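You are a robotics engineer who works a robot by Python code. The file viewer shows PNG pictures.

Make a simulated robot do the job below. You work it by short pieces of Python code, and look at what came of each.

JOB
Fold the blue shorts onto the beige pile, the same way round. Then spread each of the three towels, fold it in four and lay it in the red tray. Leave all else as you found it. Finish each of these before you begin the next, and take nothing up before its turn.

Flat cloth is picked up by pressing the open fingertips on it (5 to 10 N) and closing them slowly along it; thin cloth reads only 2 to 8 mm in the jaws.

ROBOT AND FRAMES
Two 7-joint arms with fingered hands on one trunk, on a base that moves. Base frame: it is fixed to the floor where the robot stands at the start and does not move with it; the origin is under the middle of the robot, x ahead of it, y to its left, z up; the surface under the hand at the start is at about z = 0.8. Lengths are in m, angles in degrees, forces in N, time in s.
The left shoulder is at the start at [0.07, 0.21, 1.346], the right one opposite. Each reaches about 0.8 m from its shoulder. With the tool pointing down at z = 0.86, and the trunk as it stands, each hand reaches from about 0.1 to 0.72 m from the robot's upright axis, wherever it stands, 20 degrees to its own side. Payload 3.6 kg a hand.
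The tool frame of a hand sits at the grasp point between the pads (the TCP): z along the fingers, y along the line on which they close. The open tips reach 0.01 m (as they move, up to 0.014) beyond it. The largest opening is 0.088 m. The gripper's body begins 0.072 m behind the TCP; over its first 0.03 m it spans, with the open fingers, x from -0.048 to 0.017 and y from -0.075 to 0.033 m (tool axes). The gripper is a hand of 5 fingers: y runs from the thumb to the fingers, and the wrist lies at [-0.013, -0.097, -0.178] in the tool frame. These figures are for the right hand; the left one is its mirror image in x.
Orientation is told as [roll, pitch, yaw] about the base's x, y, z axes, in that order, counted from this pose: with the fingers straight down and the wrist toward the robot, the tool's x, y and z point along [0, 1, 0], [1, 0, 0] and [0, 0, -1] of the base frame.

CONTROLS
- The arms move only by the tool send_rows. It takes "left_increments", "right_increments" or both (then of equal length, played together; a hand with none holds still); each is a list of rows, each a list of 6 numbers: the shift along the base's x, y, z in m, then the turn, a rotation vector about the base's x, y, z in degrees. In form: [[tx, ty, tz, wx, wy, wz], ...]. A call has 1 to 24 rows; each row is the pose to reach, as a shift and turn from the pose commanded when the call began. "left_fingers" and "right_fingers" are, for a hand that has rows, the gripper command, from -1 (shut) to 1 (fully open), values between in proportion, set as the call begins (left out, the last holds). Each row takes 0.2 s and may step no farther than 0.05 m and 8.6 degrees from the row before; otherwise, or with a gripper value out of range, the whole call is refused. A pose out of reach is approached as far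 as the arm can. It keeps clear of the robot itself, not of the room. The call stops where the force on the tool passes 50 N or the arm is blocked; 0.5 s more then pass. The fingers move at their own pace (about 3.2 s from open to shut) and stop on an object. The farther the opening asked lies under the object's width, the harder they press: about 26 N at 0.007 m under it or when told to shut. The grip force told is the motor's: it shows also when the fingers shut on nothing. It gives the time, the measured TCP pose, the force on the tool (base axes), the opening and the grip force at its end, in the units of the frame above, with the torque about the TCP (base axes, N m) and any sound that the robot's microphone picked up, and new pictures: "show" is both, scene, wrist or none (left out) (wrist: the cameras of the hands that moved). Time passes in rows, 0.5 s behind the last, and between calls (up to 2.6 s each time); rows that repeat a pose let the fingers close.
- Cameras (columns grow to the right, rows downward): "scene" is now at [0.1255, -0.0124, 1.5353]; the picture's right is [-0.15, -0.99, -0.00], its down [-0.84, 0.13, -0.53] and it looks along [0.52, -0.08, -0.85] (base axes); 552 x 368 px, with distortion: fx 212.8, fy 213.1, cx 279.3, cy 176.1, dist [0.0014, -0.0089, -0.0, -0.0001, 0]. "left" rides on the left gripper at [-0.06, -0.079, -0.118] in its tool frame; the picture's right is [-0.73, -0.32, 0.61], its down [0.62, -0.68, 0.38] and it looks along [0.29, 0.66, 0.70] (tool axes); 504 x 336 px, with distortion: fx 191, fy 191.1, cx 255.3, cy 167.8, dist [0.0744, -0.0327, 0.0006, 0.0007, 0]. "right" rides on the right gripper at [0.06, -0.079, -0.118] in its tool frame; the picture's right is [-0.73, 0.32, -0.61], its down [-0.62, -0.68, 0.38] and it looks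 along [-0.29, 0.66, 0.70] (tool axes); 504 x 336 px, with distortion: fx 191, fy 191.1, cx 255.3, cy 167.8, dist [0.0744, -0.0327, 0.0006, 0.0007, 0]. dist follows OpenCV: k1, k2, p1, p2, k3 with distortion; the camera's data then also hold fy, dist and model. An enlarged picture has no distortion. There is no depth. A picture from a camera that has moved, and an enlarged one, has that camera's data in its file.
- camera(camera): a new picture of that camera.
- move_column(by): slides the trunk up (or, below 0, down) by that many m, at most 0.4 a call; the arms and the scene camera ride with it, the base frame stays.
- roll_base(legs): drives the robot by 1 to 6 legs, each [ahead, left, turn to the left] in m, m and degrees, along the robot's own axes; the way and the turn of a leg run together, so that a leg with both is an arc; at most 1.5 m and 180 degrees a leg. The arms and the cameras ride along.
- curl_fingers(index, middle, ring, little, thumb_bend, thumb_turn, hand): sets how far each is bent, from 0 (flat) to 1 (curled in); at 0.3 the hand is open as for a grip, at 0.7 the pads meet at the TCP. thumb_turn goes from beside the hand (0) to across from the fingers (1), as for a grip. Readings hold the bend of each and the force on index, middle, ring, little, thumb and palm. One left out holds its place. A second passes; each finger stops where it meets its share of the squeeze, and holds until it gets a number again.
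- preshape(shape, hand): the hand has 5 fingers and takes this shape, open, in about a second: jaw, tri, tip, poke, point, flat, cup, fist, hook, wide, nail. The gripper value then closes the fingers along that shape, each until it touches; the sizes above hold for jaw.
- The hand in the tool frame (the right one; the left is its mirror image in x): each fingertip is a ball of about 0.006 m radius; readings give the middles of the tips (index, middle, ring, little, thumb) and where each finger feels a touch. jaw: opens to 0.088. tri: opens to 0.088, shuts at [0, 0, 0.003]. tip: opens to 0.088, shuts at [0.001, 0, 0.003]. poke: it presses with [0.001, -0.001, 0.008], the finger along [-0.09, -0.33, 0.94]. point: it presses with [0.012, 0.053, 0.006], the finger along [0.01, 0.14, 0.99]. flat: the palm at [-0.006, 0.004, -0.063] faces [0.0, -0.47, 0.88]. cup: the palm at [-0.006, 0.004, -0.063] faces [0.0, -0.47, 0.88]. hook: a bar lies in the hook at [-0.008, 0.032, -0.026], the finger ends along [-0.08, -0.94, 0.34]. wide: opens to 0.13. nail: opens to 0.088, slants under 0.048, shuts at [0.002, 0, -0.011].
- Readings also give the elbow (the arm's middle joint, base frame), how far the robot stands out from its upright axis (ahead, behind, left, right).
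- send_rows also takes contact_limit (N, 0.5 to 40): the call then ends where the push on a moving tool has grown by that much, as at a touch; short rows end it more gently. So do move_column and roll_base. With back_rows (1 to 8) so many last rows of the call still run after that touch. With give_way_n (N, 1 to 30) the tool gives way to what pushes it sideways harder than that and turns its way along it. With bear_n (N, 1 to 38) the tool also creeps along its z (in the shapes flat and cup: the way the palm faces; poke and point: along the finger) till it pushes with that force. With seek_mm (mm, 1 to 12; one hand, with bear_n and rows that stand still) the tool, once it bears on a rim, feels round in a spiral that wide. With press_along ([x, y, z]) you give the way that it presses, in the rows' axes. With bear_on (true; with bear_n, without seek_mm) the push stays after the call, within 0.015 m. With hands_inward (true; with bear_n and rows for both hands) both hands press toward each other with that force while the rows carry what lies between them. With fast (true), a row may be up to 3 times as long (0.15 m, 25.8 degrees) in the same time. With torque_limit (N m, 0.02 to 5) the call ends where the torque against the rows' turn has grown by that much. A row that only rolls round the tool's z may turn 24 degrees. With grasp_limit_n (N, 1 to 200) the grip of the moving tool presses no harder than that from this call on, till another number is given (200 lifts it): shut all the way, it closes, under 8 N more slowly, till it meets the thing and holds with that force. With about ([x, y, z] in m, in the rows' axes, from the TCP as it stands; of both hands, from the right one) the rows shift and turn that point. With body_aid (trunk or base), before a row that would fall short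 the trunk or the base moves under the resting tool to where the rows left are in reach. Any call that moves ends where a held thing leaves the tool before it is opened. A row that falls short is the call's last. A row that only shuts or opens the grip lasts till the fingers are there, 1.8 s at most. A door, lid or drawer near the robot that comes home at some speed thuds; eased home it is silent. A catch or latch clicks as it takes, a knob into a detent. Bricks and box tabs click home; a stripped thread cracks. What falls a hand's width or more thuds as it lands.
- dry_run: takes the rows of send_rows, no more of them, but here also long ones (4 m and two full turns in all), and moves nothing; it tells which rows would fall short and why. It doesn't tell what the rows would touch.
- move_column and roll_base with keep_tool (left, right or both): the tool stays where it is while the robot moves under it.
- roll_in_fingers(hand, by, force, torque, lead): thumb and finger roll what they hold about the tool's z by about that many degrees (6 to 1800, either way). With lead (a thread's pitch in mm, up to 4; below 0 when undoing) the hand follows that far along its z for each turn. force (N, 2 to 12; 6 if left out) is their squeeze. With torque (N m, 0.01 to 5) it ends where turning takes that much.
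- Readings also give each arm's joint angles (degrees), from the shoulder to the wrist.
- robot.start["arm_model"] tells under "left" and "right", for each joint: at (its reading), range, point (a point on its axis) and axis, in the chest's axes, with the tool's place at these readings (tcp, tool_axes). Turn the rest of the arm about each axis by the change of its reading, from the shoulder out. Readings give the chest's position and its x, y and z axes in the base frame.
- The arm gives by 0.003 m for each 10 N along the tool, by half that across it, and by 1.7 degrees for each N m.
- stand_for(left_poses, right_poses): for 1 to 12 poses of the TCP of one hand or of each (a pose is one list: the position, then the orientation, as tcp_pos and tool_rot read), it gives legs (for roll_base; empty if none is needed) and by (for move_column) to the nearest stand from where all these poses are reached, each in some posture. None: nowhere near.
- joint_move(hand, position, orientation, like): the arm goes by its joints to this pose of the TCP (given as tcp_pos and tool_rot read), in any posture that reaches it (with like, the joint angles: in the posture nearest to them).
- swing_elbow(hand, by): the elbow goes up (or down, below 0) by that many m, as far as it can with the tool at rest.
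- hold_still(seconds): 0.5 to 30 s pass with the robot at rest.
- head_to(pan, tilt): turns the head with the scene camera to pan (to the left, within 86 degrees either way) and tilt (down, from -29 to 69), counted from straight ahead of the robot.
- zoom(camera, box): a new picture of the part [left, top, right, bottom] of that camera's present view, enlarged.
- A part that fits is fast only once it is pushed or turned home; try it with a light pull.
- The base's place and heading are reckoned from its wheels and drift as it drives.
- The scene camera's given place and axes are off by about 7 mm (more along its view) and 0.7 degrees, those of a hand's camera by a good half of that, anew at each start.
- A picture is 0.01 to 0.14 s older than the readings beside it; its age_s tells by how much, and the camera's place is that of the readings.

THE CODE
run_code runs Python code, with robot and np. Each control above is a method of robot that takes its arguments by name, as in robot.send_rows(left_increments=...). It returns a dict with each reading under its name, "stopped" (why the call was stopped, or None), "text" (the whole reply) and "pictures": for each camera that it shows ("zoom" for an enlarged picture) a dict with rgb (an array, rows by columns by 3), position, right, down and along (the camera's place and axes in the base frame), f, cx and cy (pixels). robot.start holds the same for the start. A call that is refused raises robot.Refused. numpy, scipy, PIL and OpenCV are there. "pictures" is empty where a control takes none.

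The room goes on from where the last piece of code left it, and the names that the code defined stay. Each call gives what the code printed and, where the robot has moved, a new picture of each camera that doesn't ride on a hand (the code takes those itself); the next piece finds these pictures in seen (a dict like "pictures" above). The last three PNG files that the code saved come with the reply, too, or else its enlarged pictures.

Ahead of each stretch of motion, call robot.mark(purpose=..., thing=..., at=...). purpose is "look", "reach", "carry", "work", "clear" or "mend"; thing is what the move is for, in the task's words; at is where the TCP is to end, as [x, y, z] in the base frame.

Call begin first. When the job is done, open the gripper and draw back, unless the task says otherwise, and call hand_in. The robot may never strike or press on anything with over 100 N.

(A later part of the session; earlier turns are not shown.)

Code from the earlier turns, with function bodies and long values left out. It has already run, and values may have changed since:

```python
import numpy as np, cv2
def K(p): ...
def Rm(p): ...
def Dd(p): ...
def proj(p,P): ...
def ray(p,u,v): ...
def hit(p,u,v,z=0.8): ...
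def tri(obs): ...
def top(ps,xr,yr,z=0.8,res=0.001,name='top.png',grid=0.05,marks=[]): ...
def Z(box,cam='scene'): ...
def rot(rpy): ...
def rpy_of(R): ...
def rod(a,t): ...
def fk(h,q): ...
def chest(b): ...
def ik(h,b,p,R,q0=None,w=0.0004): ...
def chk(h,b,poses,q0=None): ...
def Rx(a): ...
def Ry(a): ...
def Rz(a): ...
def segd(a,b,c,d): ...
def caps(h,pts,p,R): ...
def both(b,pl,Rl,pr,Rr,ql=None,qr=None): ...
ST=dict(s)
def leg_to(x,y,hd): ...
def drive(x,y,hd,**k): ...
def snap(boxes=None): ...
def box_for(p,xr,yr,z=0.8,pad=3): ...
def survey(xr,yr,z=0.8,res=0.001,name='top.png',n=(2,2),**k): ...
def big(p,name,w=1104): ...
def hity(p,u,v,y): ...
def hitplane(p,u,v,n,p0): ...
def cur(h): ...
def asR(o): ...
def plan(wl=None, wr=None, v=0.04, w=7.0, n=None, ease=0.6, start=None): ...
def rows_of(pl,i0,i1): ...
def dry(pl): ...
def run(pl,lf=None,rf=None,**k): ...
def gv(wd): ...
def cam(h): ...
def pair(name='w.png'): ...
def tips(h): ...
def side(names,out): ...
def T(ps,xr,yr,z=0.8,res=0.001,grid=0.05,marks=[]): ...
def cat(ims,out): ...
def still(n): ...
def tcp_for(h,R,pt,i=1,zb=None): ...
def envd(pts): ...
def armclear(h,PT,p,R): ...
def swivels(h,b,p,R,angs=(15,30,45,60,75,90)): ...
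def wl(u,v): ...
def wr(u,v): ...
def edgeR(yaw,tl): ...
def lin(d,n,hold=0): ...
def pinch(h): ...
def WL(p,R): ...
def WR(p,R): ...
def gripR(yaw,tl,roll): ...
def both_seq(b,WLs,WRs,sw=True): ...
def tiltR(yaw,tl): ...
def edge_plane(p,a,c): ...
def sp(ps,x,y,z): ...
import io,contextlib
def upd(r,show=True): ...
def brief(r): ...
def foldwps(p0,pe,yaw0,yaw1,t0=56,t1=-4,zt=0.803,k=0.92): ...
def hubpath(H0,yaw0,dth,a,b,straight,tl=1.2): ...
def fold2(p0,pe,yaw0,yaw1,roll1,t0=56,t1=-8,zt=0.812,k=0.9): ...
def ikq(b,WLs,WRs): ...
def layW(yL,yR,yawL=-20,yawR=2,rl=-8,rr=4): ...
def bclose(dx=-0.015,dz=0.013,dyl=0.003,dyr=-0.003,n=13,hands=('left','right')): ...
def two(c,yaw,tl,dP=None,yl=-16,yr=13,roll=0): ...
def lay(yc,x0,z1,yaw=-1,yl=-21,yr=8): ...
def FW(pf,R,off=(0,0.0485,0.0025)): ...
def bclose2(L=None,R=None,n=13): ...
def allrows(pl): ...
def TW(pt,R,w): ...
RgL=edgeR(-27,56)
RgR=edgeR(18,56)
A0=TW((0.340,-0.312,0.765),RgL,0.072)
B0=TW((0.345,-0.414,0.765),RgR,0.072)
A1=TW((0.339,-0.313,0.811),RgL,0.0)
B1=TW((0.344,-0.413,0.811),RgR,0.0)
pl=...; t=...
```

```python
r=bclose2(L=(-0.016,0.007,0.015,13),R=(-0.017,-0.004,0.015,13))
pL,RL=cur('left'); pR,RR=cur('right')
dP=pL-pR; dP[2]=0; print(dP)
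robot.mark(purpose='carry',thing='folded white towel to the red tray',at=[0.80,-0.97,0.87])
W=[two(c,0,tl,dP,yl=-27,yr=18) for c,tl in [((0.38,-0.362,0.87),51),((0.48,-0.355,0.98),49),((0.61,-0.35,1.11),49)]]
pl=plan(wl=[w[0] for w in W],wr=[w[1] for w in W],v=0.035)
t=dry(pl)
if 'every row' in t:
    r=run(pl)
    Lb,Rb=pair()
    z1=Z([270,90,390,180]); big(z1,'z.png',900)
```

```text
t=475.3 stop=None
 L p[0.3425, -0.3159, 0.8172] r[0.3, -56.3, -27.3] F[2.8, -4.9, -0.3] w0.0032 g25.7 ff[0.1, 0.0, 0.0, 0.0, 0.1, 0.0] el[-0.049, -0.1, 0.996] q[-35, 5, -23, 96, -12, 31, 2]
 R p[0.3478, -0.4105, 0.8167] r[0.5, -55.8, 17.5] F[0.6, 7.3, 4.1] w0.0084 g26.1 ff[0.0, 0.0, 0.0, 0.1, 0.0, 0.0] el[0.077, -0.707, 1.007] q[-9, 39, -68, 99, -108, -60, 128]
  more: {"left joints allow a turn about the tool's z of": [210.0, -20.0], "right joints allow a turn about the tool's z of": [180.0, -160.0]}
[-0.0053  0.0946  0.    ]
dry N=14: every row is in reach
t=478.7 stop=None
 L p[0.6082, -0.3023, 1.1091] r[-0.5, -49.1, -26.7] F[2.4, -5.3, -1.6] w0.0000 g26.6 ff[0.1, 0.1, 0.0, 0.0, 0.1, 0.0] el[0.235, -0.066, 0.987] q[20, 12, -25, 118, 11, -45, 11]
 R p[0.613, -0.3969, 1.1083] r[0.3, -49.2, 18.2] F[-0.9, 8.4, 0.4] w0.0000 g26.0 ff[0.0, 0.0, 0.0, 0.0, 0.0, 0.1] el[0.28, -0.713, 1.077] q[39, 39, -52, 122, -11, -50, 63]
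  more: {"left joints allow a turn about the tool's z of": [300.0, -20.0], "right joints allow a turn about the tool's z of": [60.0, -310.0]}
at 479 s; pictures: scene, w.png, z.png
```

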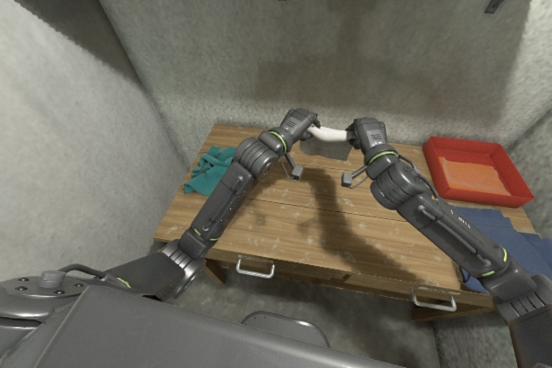

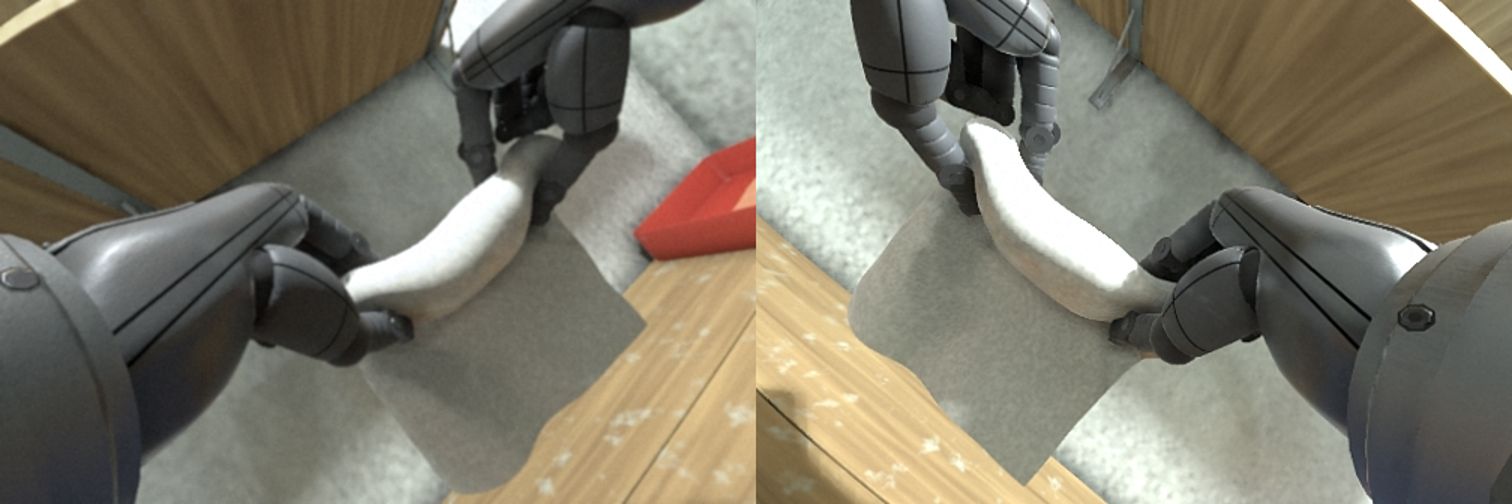

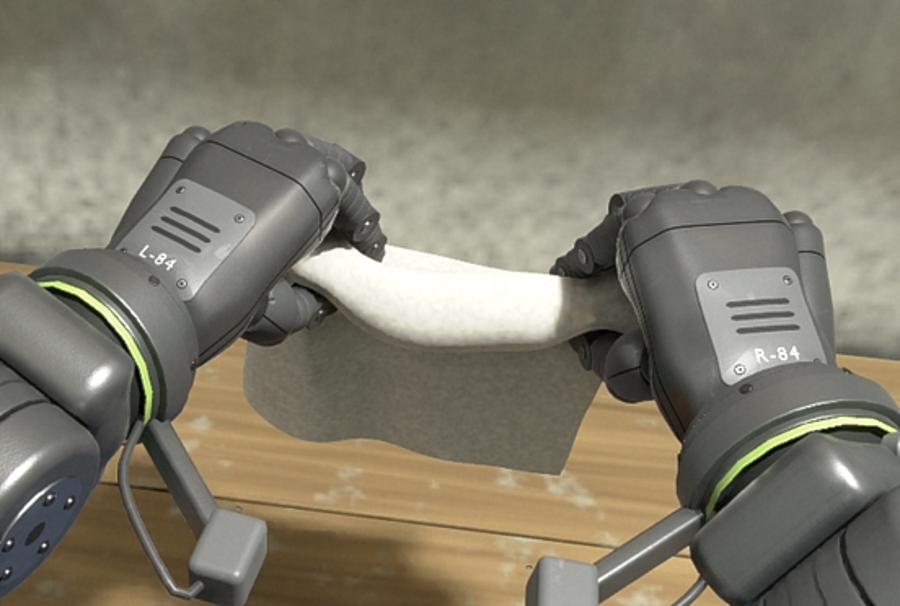

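```python
r=drive(0.116,-0.562,-15)
s1=robot.camera(camera='scene')['pictures']['scene']; big(s1,'s.png',1104)
a=Z([310,115,435,205]); big(a,'z.png',1104)
```

```text
t=482.5 stop=None
 L p[0.6761, -0.694, 1.1088] r[-0.4, -49.0, -41.8] F[0.7, -5.8, -1.5] w0.0000 g25.5 ff[0.0, 0.0, 0.0, 0.1, 0.0, 0.1] el[0.377, -0.368, 0.987] q[20, 12, -25, 118, 10, -45, 11]
 R p[0.656, -0.7866, 1.1081] r[0.4, -49.2, 3.0] F[1.5, 7.8, 1.5] w0.0000 g25.7 ff[0.0, 0.1, 0.0, 0.0, 0.0, 0.0] el[0.252, -1.004, 1.077] q[39, 39, -52, 121, -11, -50, 63]
 base [0.1168, -0.5689, -14.9] [0.6, 0.27, 0.32, 0.46] [0.1206, -0.5697, 1.2615]
at 483 s; pictures: scene, s.png, z.png
```

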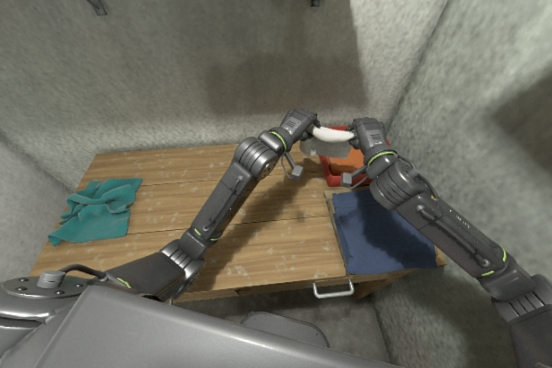

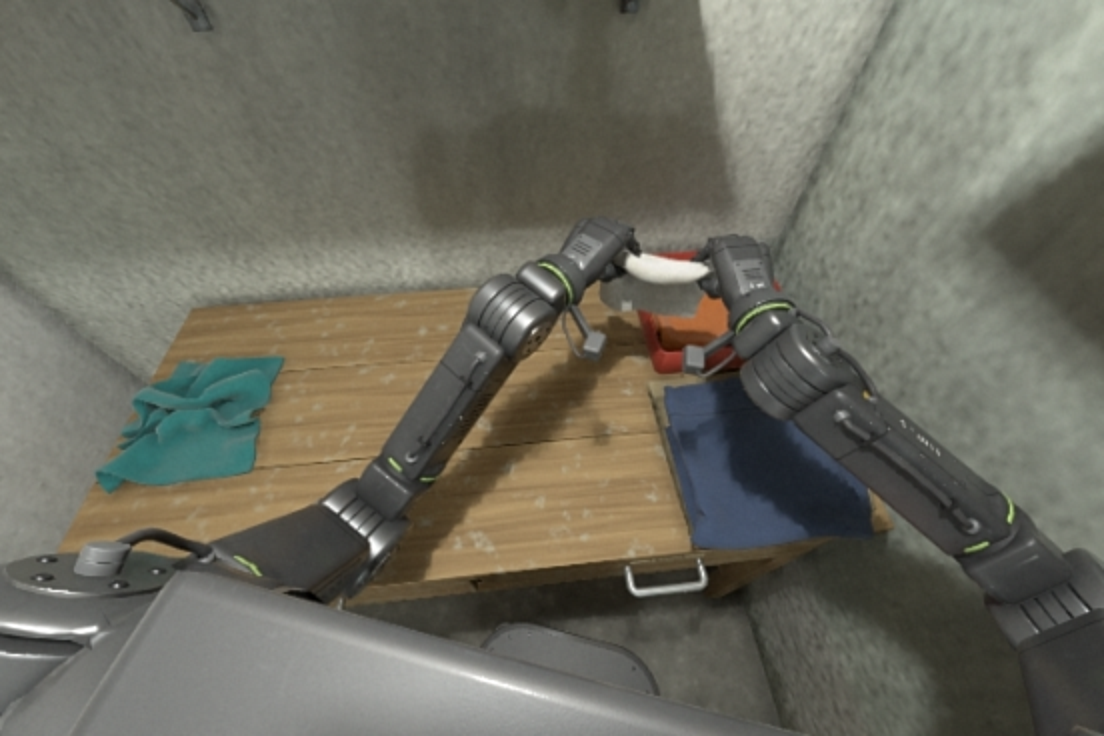

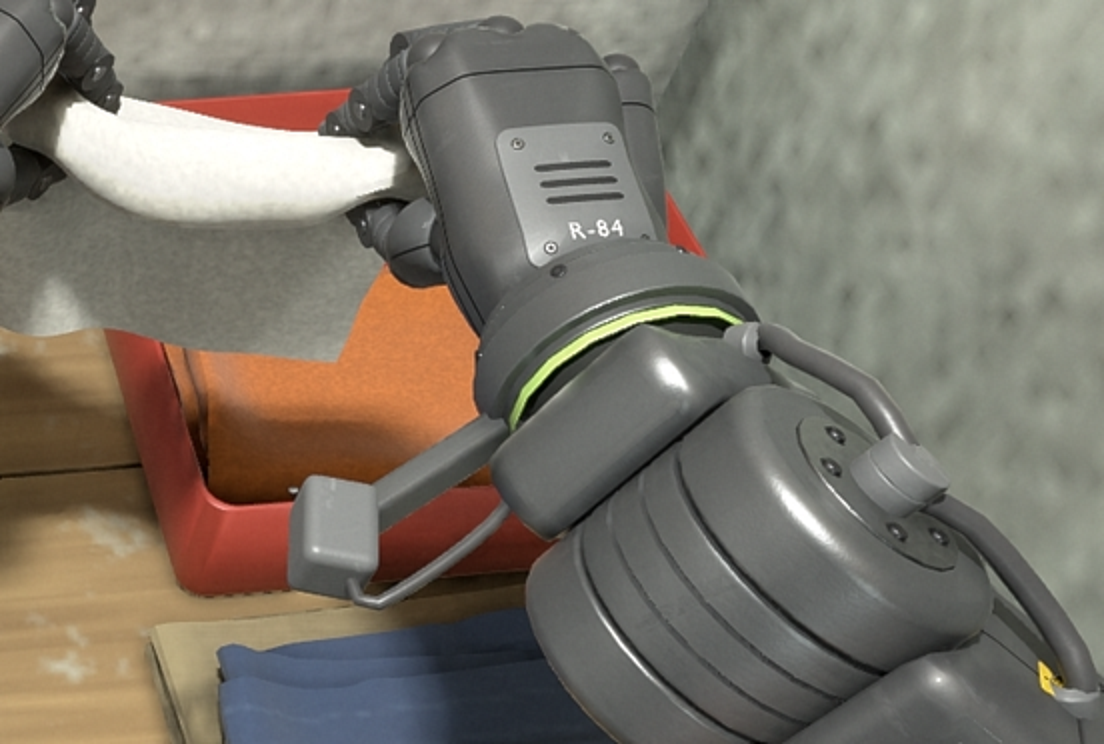

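```python
k=a['rgb'].shape[1]/1104
print('base NL',np.round(hit(a,187*k,592*k,0.80),3),'rim NL',np.round(hit(a,212*k,505*k,0.867),3))
dP=np.array([-0.0053,0.0905,0])
for x0 in (0.865,0.875,0.885,0.895):
  for z0 in (1.115,1.16):
    W=[two(c,yw,tl,dP,yl=l_,yr=r_) for c,yw,tl,l_,r_ in [((0.77,-0.84,z0),-7,51,-30,14),((x0,-0.92,z0),1,53,-36,7)]]
    pl=plan(wl=[w[0] for w in W],wr=[w[1] for w in W],v=0.035)
    with contextlib.redirect_stdout(io.StringIO()):
        t=dry(pl)
    print(x0,z0,[x[:110] for x in t.split('\n')])
```

```text
base NL [ 0.703 -0.794  0.8  ] rim NL [ 0.701 -0.792  0.867]
0.865 1.115 ['every row is in reach']
0.865 1.16 ['every row is in reach']
0.875 1.115 ['left hand would fall short: row 10 (row 10: the arm is stretched; short by 0.013 m and 0.0 degrees; the last p']
0.875 1.16 ['left hand would fall short: row 10 (row 10: the arm is stretched; short by 0.004 m and 0.0 degrees; the last p']
0.885 1.115 ['left hand would fall short: row 9, 10 (row 9: the arm is stretched; short by 0.007 m and 0.0 degrees; no clear', 'right hand would fall short: row 10 (row 10: the arm is stretched; short by 0.01 m and 0.0 degrees; the last p']
0.885 1.16 ["left hand would fall short: row 10 (row 10: the arm would meet the robot's body; short by 0.012 m and 0.0 degr"]
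0.895 1.115 ['left hand would fall short: row 9, 10 (row 9: the arm is stretched; short by 0.012 m and 0.0 degrees; no clear', 'right hand would fall short: row 10 (row 10: the arm is stretched; short by 0.019 m and 0.0 degrees; no clear ']
0.895 1.16 ['left hand would fall short: row 10, 11 (row 10: the arm is stretched; short by 0.006 m and 0.0 degrees; no cle', 'right hand would fall short: row 11 (row 11: the arm is stretched; short by 0.012 m and 0.0 degrees; no clear ']
at 484 s; pictures: scene
```

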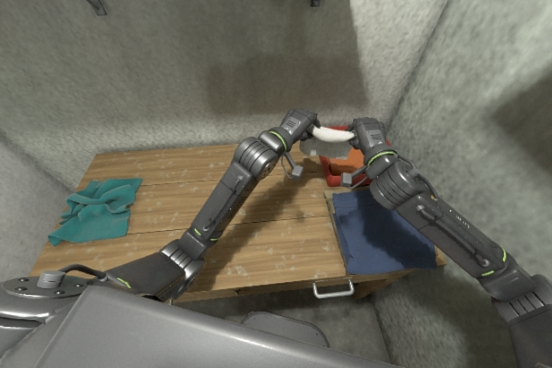

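```python
W=[two(c,yw,tl,dP,yl=l_,yr=r_) for c,yw,tl,l_,r_ in [((0.77,-0.835,1.125),-7,51,-30,14),((0.872,-0.91,1.125),1,53,-36,7)]]
pl=plan(wl=[w[0] for w in W],wr=[w[1] for w in W],v=0.03)
t=dry(pl)
if 'every row' in t:
    r=run(pl)
    print(ST['left_elbow'],ST['right_elbow'])
    if min(ST['left_elbow'][2],ST['right_elbow'][2])-0.17>0.95:
        r=robot.move_column(by=-0.17); upd(r); print(ST['chest position'])
    Lb,Rb=pair()
    a=Z([300,80,450,190]); big(a,'z.png',1104)
```

```text
dry N=11: every row is in reach
t=488.8 stop=None
 L p[0.8714, -0.8659, 1.1241] r[0.0, -53.4, -35.0] F[2.3, -0.5, -1.3] w0.0000 g26.2 ff[0.0, 0.0, 0.0, 0.0, 0.0, 0.0] el[0.488, -0.554, 1.204] q[77, -14, -80, 16, -56, -13, 130]
 R p[0.8772, -0.9552, 1.1244] r[-0.3, -52.9, 8.1] F[-0.5, 2.8, 0.9] w0.0000 g26.0 ff[0.0, 0.0, 0.0, 0.0, 0.1, 0.0] el[0.391, -0.942, 1.199] q[76, 21, -77, 32, 15, 14, 60]
  more: {"left joints allow a turn about the tool's z of": [0.0, -10.0], "right joints allow a turn about the tool's z of": [100.0, 0.0]}
[0.488, -0.554, 1.204] [0.391, -0.942, 1.199]
t=491.4 stop=None
 L p[0.8707, -0.8657, 0.9552] r[-0.1, -53.2, -34.8] F[2.5, -0.7, -1.5] w0.0000 g26.2 ff[0.0, 0.0, 0.0, 0.0, 0.1, 0.0] el[0.488, -0.554, 1.034] q[78, -14, -80, 16, -54, -13, 128]
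 R p[0.8762, -0.9547, 0.9553] r[-0.3, -52.9, 8.1] F[-0.6, 2.8, 0.4] w0.0000 g26.1 ff[0.0, 0.1, 0.0, 0.1, 0.0, 0.1] el[0.39, -0.942, 1.028] q[76, 21, -76, 32, 14, 14, 62]
[0.1213, -0.5693, 1.0913]
at 492 s; pictures: scene, w.png, z.png
```

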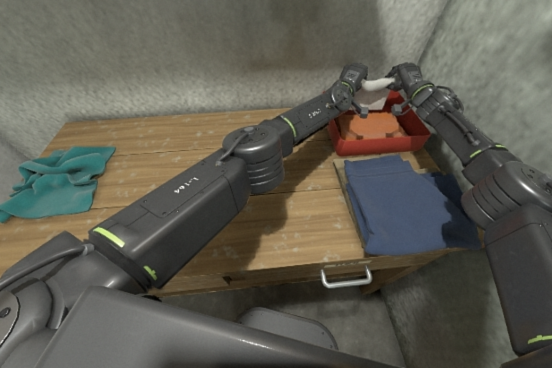

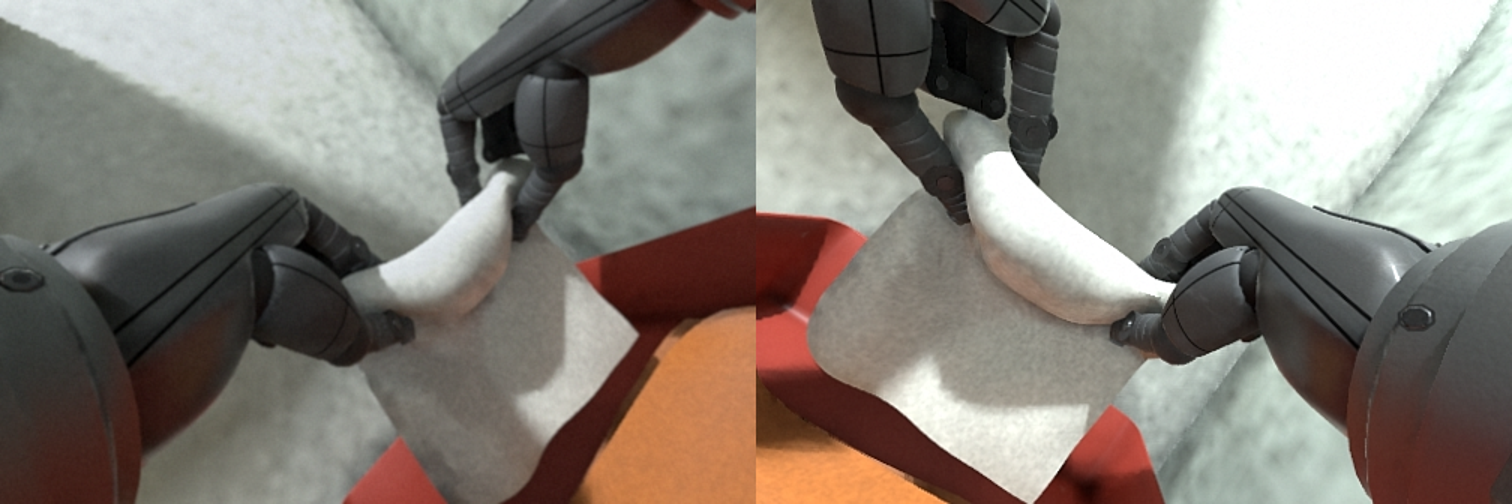

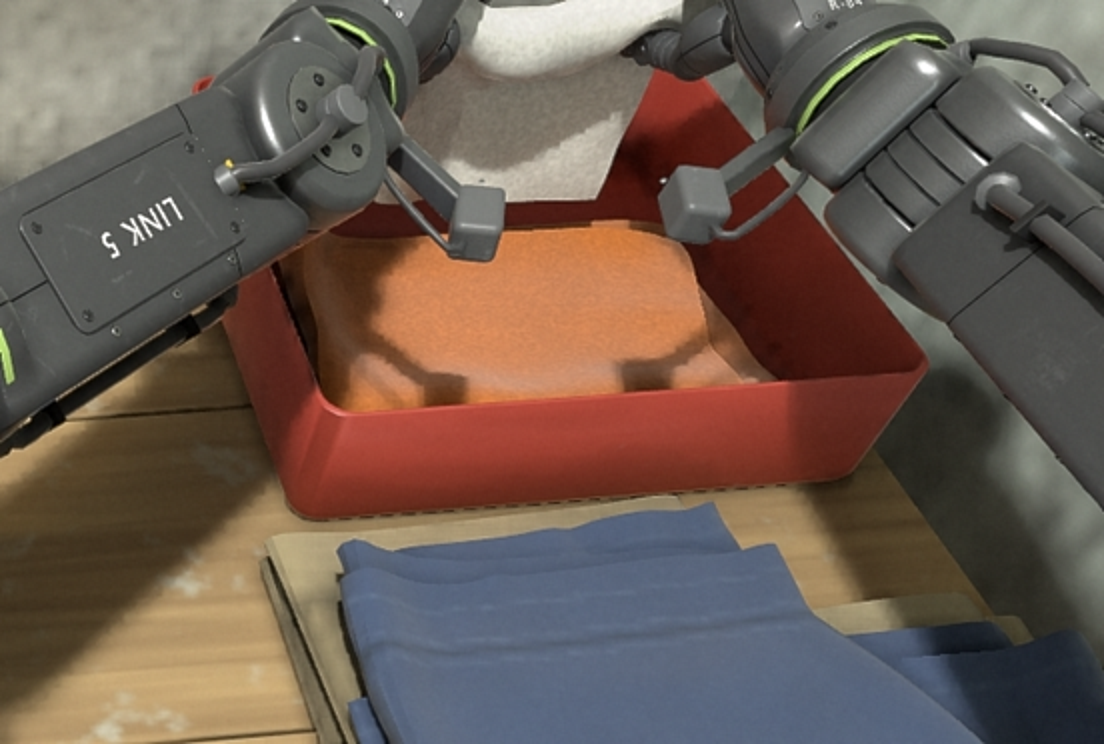

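```python
k=a['rgb'].shape[1]/1104
print('hem R corner',tri([wl(638,334),(a,598*k,198*k)]),tri([wl(638,334),wr(1032,503)]))
W=[two(c,yw,tl,dP,yl=l_,yr=r_,roll=ro) for c,yw,tl,l_,r_,ro in [((0.866,-0.91,0.925),1,48,-35,8,0),((0.843,-0.911,0.905),1,42,-33,10,1),((0.812,-0.912,0.882),0,33,-31,12,2),((0.783,-0.913,0.864),0,25,-29,14,3)]]
pl=plan(wl=[w[0] for w in W],wr=[w[1] for w in W],v=0.018)
t=dry(pl)
both_seq((0.117,-0.569,-14.9,1.091),[w[0] for w in W],[w[1] for w in W],sw=False)
if 'every row' in t:
    r=run(pl)
    Lb,Rb=pair()
    a=Z([300,80,450,190]); big(a,'z.png',1104)
```

```text
hem R corner [ 0.874  -0.9766  0.8474] [ 0.8735 -0.974   0.8529]
dry N=9: every row is in reach
L 0.000 0.0 [ 76 -14 -82  17 -34 -13 111] [ 0.49 -0.56  1.03] | R 0.000 0.0 [ 77  19 -85  28  12  16  70] [ 0.4  -0.94  1.03] clear 0.021
L 0.000 0.0 [ 76  -7 -88  34  -5 -25  90] [ 0.51 -0.53  1.02] | R 0.000 0.0 [ 80  26 -96  39  12  13  78] [ 0.38 -0.97  1.04] clear 0.021
L 0.000 0.0 [ 77  -5 -90  43  12 -33  78] [ 0.51 -0.52  1.02] | R 0.000 0.0 [  87   31 -113   50   14   10   89] [ 0.37 -0.99  1.07] clear 0.021
L 0.000 0.0 [ 77  -5 -90  48  22 -41  73] [ 0.51 -0.51  1.02] | R 0.000 0.0 [  94   31 -127   55   14   12   98] [ 0.36 -1.    1.1 ] clear 0.021
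t=494.6 stop=None
 L p[0.7768, -0.8676, 0.8636] r[-3.0, -26.6, -28.1] F[1.0, -4.5, 0.1] w0.0000 g25.9 ff[0.0, 0.1, 0.0, 0.0, 0.0, 0.0] el[0.509, -0.507, 1.013] q[74, -4, -84, 50, 18, -43, 70]
 R p[0.7849, -0.957, 0.8631] r[3.7, -26.1, 12.4] F[-0.2, 6.2, -0.6] w0.0000 g26.3 ff[0.0, 0.0, 0.0, 0.0, 0.0, 0.0] el[0.356, -0.999, 1.095] q[94, 33, -126, 56, 12, 12, 99]
  more: {"left joints allow a turn about the tool's z of": [30.0, -40.0], "right joints allow a turn about the tool's z of": [120.0, -30.0]}
at 495 s; pictures: scene, w.png, z.png
```

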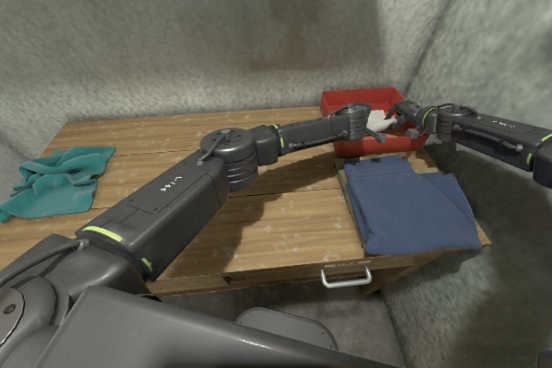

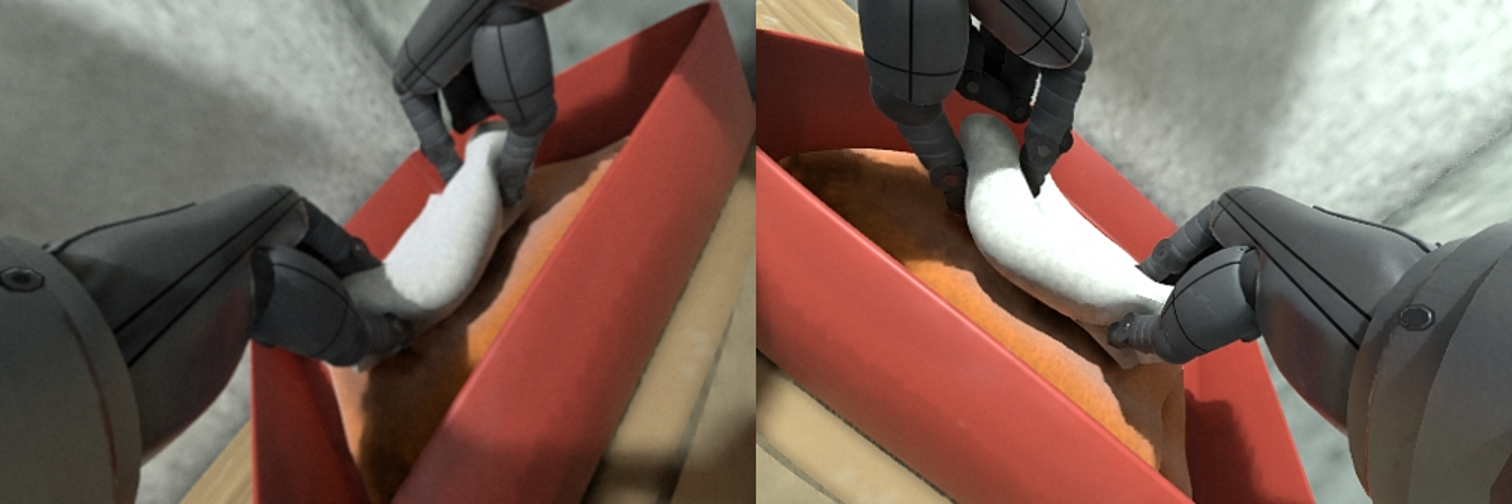

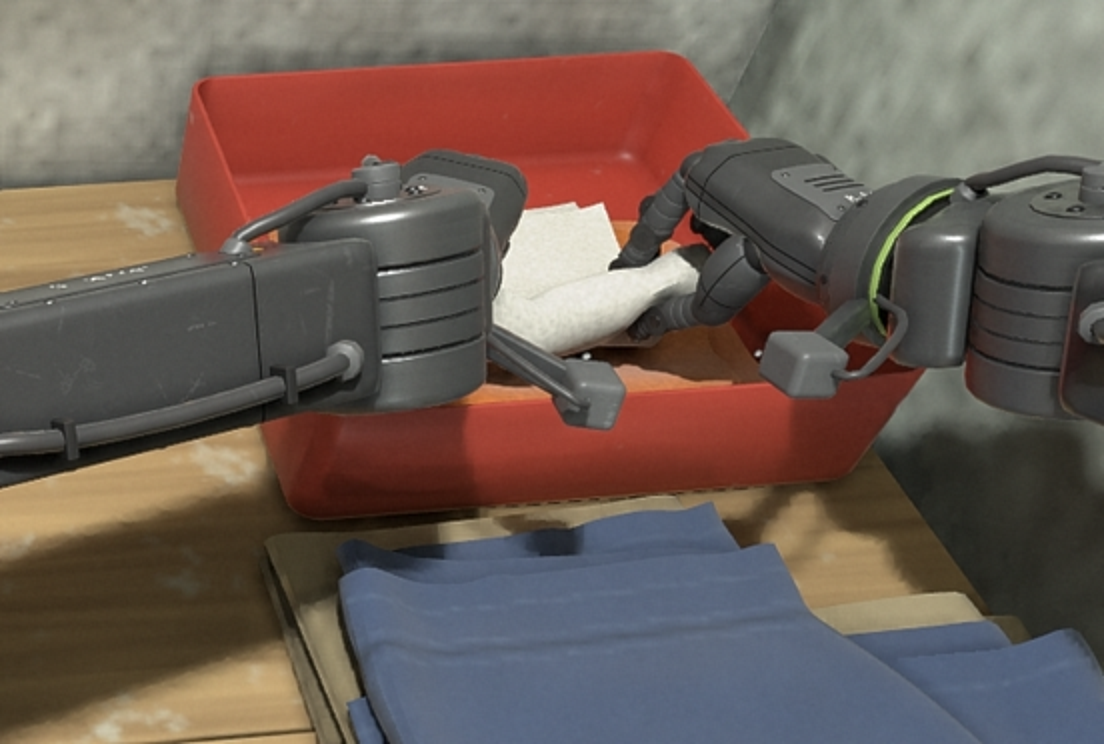

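```python
robot.mark(purpose='clear',thing='white towel in the red tray',at=[0.768,-0.965,1.04])
W=[two((0.767,-0.913,0.872),0,21,dP+np.array([0,0.016,0]),yl=-29,yr=13,roll=3)]
pl=plan(wl=[w[0] for w in W],wr=[w[1] for w in W],n=7)
t=dry(pl)
if 'every row' in t:
    r=run(pl,lf=gv(0.046),rf=gv(0.046))
    print(ST['right_elbow'])
    Lb,Rb=pair()
    if ST['right_elbow'][1]>-1.035 and ST['right_elbow'][2]<1.18:
        r=robot.move_column(by=0.18); upd(r); print(ST['chest position'])
    a=Z([305,115,415,195]); big(a,'z.png',1104)
```

```text
dry N=7: every row is in reach
t=497.1 stop=None
 L p[0.7648, -0.8574, 0.8734] r[-2.5, -22.1, -27.8] F[1.2, 0.1, -0.8] w0.0468 g0.0 ff[0.1, 0.1, 0.0, 0.0, 0.0, 0.0] el[0.517, -0.496, 1.025] q[77, -2, -85, 56, 26, -48, 66]
 R p[0.7689, -0.9657, 0.8737] r[2.7, -21.5, 12.2] F[-0.2, 1.5, 0.4] w0.0464 g0.1 ff[0.0, 0.0, 0.0, 0.0, 0.0, 0.1] el[0.353, -0.999, 1.128] q[102, 32, -137, 61, 12, 12, 106]
  more: {"left joints allow a turn about the tool's z of": [30.0, -40.0], "right joints allow a turn about the tool's z of": [20.0, -30.0]}
[0.353, -0.999, 1.128]
t=499.9 stop=None
 L p[0.7648, -0.8583, 1.0526] r[-2.5, -22.1, -27.8] F[0.7, 0.3, -0.4] w0.0468 g0.1 ff[0.0, 0.0, 0.1, 0.0, 0.0, 0.0] el[0.518, -0.496, 1.207] q[77, -2, -86, 56, 26, -48, 67]
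 R p[0.7687, -0.9662, 1.0532] r[2.8, -21.5, 12.2] F[0.3, 1.0, -0.2] w0.0464 g0.0 ff[0.0, 0.1, 0.0, 0.0, 0.1, 0.0] el[0.352, -1.0, 1.309] q[102, 32, -137, 61, 12, 12, 106]
[0.122, -0.57, 1.2714]
at 500 s; pictures: scene, w.png, z.png
```

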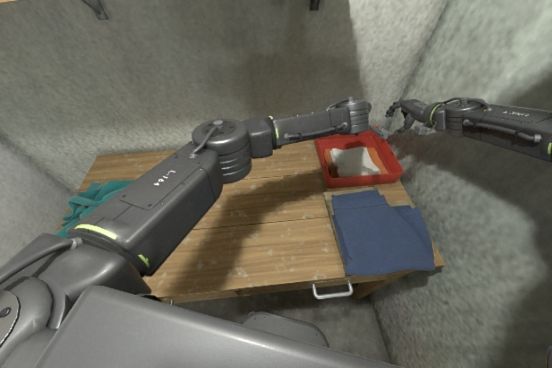

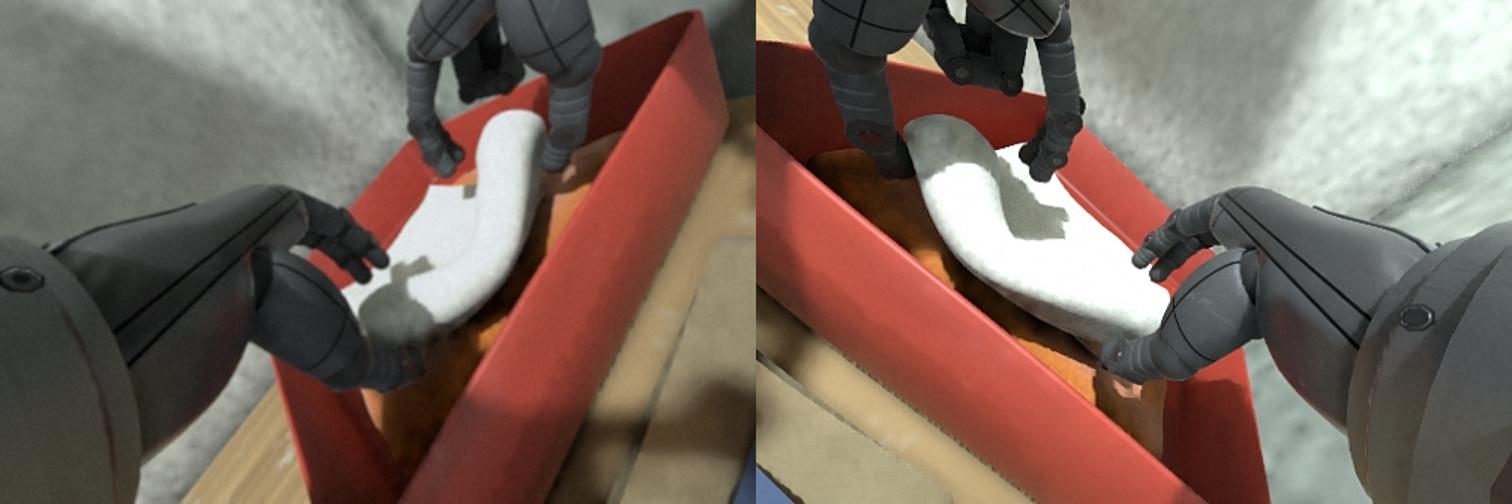

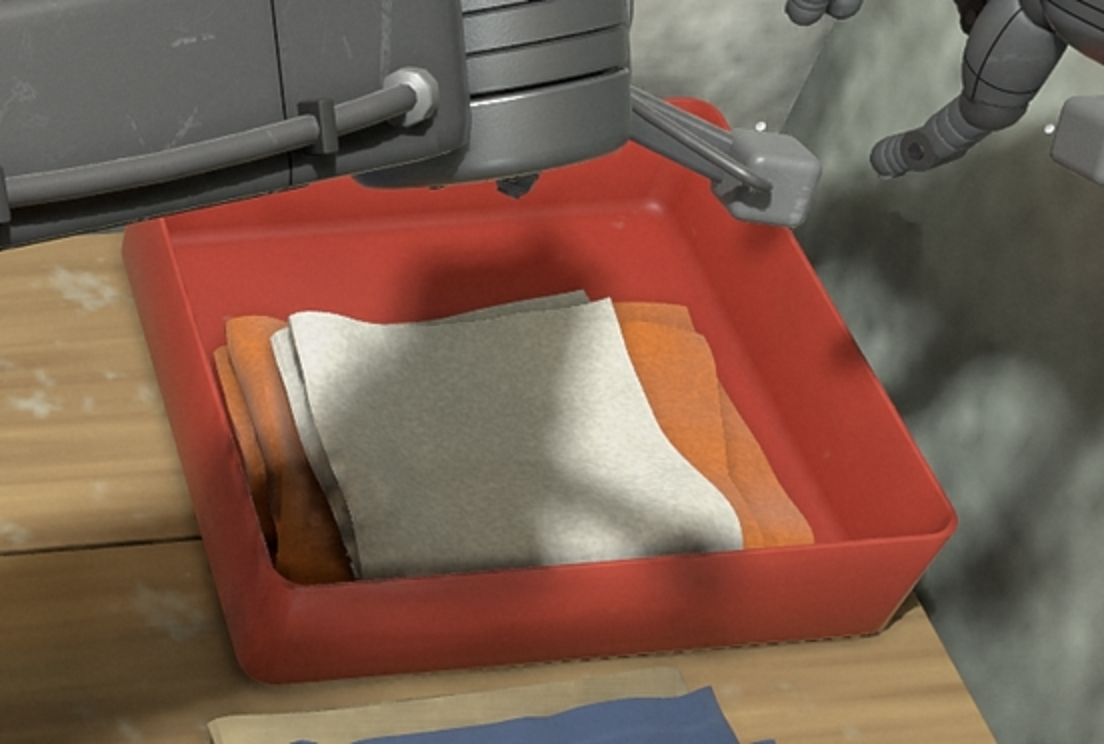

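```python
robot.mark(purpose='reach',thing='teal towel, flat part by its near right corner',at=[0.59,-0.06,0.815])
r=drive(0.036,-0.322,0)
ps,raw=survey((0.45,0.85),(-0.18,0.22),z=0.805,res=0.0005)
```

```text
t=502.2 stop=None
 L p[0.7356, -0.4312, 1.0538] r[-2.8, -22.2, -12.6] F[0.9, -0.1, -0.3] w0.0468 g0.0 ff[0.0, 0.1, 0.0, 0.0, 0.1, 0.1] el[0.403, -0.147, 1.207] q[77, -2, -86, 56, 26, -48, 67]
 R p[0.7675, -0.5348, 1.0543] r[2.7, -21.4, 27.3] F[-0.3, 1.1, 0.4] w0.0464 g0.1 ff[0.0, 0.0, 0.0, 0.1, 0.1, 0.1] el[0.375, -0.677, 1.309] q[102, 32, -137, 61, 12, 12, 106]
 base [0.0373, -0.3217, 0.1] [0.78, 0.27, 0.27, 0.43] [0.0396, -0.3209, 1.2715]
at 502 s; pictures: scene, top.png
```

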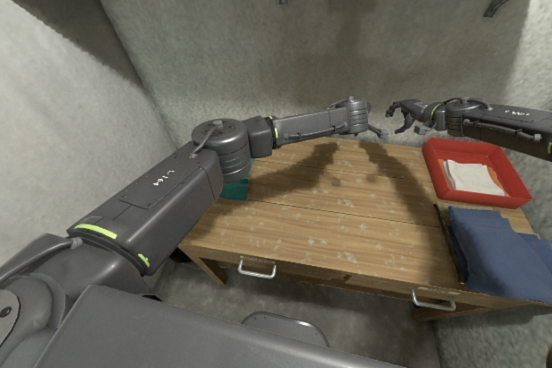

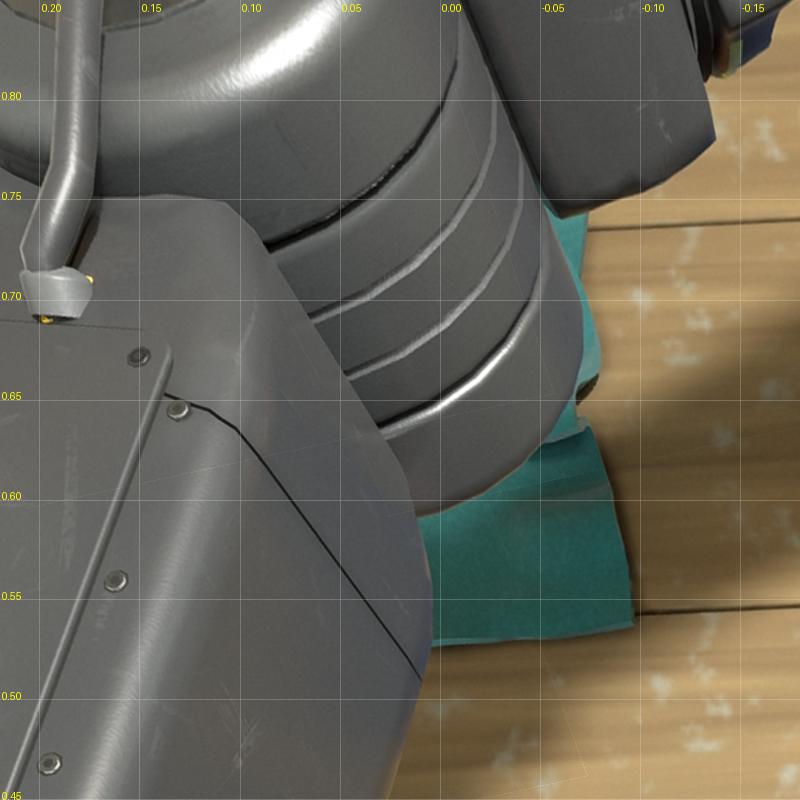

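```python
pl=plan(wl=[((0.70,-0.25,1.0),edgeR(-5,14)),((0.64,-0.075,0.92),edgeR(5,2)),((0.635,-0.056,0.88),edgeR(6,0))],v=0.045)
t=dry(pl)
bb=(0.0373,-0.3217,0.1,1.2715)
pS=np.array([0.44,-0.62,0.96]); RS=edgeR(8,30)
o=ik('right',bb,pS,RS,q0=np.array([-15,25,-10,125,0,-40,15.])); qS=o[0]; print(np.round(qS),o[1:3])
qR=np.array(ST['right_joint angles'])
for f in np.linspace(0,1,7):
    t_,ax,pts=fk('right',qR+(qS-qR)*f); c=np.array([bb[0],bb[1],bb[3]])
    print(np.round(c+t_,2),np.round(c+pts[3],2))
if 'every row' in t:
    r=run(pl,lf=gv(0.084))
    Lb,Rb=pair()
    ps,raw=survey((0.45,0.85),(-0.18,0.22),z=0.805,res=0.0005)
```

```text
dry N=13: every row is in reach
[-38.  38.  12. 134.  19. -29.  20.] (np.float64(2.6258231684976527e-05), np.float64(0.008848136073907003))
[ 0.76 -0.54  1.06] [ 0.37 -0.68  1.31]
[ 0.67 -0.39  0.95] [ 0.37 -0.68  1.21]
[ 0.59 -0.31  0.93] [ 0.33 -0.68  1.12]
[ 0.56 -0.31  0.95] [ 0.26 -0.69  1.06]
[ 0.54 -0.38  0.95] [ 0.17 -0.7   1.02]
[ 0.5  -0.5   0.95] [ 0.07 -0.71  1.02]
[ 0.44 -0.62  0.96] [-0.02 -0.72  1.07]
t=505.9 stop=None
 L p[0.6353, -0.0566, 0.8796] r[-0.1, -0.1, 5.9] F[-0.3, -0.4, 0.2] w0.0804 g0.0 ff[0.1, 0.0, 0.0, 0.0, 0.0, 0.1] el[0.308, 0.097, 1.169] q[63, 48, -89, 84, 37, -47, 65]
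 R p[0.768, -0.5351, 1.0536] r[2.8, -21.4, 27.3] F[-0.6, 1.1, 0.5] w0.0464 g0.0 ff[0.0, 0.1, 0.1, 0.0, 0.1, 0.0] el[0.375, -0.676, 1.308] q[102, 32, -137, 61, 12, 12, 106]
  more: {"left joints allow a turn about the tool's z of": [30.0, -100.0]}
at 506 s; pictures: scene, w.png, top.png
```

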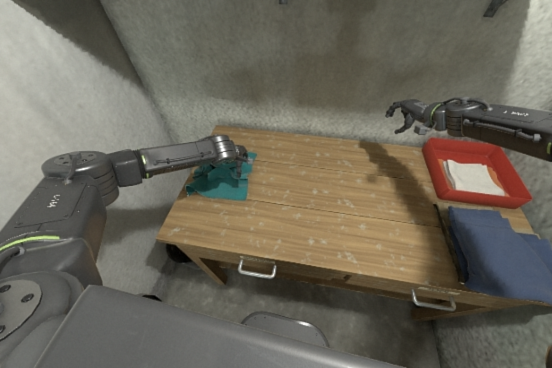

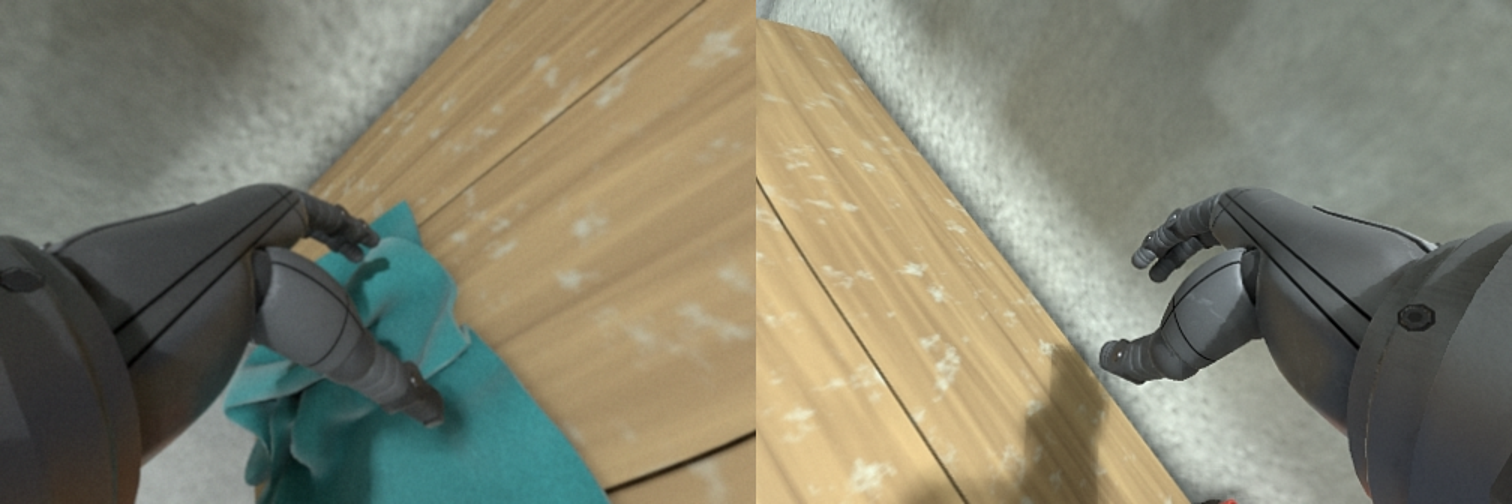

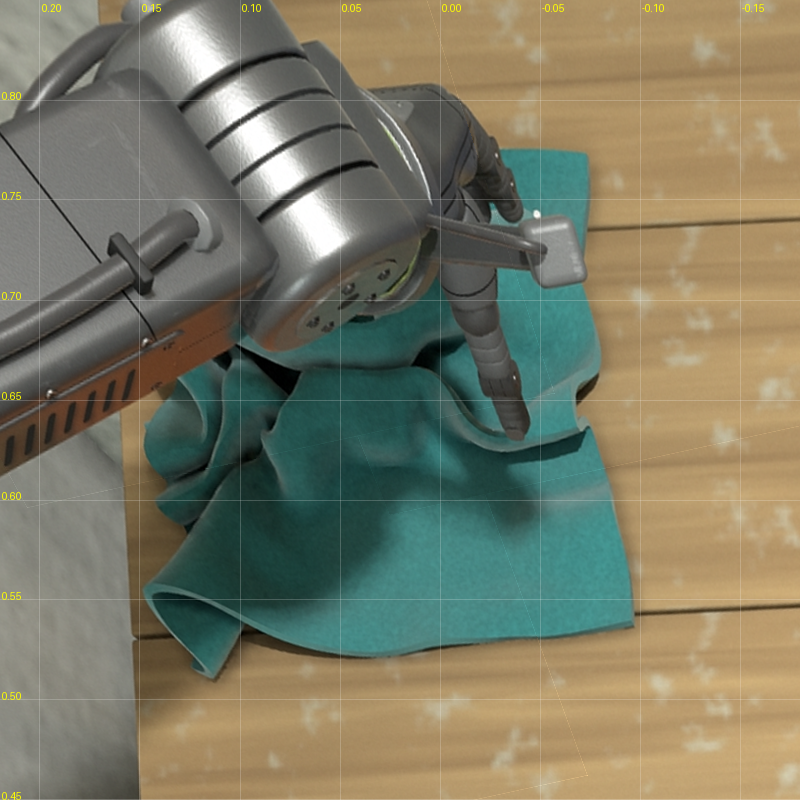

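```python
r=robot.joint_move(hand='right',position=[float(x) for x in pS],orientation=list(map(float,rpy_of(RS))),like=[float(x) for x in qS]); upd(r)
pl=plan(wl=[((0.637,-0.052,0.822),edgeR(7,0))],n=3)
t=dry(pl)
if 'every row' in t:
    r=run(pl)
    robot.mark(purpose='work',thing='teal towel: draw it out to the free table',at=[0.59,-0.425,0.812])
    p0,R0=cur('left')
    pl=plan(wl=[((0.628,-0.25,p0[2]),edgeR(4,0)),((0.595,-0.425,p0[2]),edgeR(1,0))],v=0.028)
    t=dry(pl)
    if 'every row' in t:
        rows=still(5)+[list(x) for x in allrows(pl)['left_increments']]
        r=robot.send_rows(left_increments=rows,bear_n=5); upd(r)
    Lb,Rb=pair()
    ps,raw=survey((0.4,0.9),(-0.55,0.05),z=0.805,res=0.0006)
```

```text
t=510.2 stop=None
 L p[0.6351, -0.057, 0.8798] r[-0.1, -0.1, 5.9] F[-0.1, 0.1, 0.3] w0.0804 g0.1 ff[0.1, 0.0, 0.0, 0.0, 0.0, 0.0] el[0.309, 0.096, 1.169] q[63, 47, -89, 84, 37, -47, 65]
 R p[0.4393, -0.6195, 0.9602] r[0.1, -29.9, 7.9] F[-0.8, 1.4, 1.0] w0.0464 g0.2 ff[0.1, 0.0, 0.0, 0.0, 0.0, 0.0] el[-0.016, -0.727, 1.068] q[-38, 38, 13, 134, 20, -29, 20]
dry N=3: every row is in reach
t=511.4 stop=None
 L p[0.6369, -0.053, 0.8219] r[-0.1, 0.0, 6.8] F[0.0, -0.4, 1.4] w0.0804 g0.0 ff[0.0, 0.1, 0.1, 0.1, 0.1, 0.0] el[0.312, 0.074, 1.139] q[57, 42, -89, 73, 33, -41, 67]
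 R p[0.4401, -0.62, 0.9598] r[0.1, -29.9, 7.9] F[-0.7, 1.3, 1.1] w0.0464 g0.1 ff[0.0, 0.0, 0.0, 0.0, 0.0, 0.0] el[-0.015, -0.727, 1.068] q[-38, 38, 13, 133, 20, -29, 20]
  more: {"left joints allow a turn about the tool's z of": [20.0, -90.0]}
dry N=16: every row is in reach
t=516.2 stop=None
 L p[0.5955, -0.4244, 0.8163] r[0.4, -0.5, 1.7] F[0.2, 2.1, 5.8] w0.0804 g0.0 ff[0.0, 0.0, 0.1, 0.1, 0.0, 0.1] el[0.342, -0.186, 1.09] q[52, -9, -85, 49, 15, -61, 78]
 R p[0.4398, -0.6204, 0.9599] r[0.1, -30.0, 7.9] F[-0.2, 1.0, 1.2] w0.0464 g0.1 ff[0.0, 0.0, 0.0, 0.0, 0.0, 0.0] el[-0.014, -0.727, 1.067] q[-38, 38, 13, 133, 20, -29, 20]
  more: {"left joints allow a turn about the tool's z of": [50.0, -10.0]}
at 516 s; pictures: scene, w.png, top.png
```

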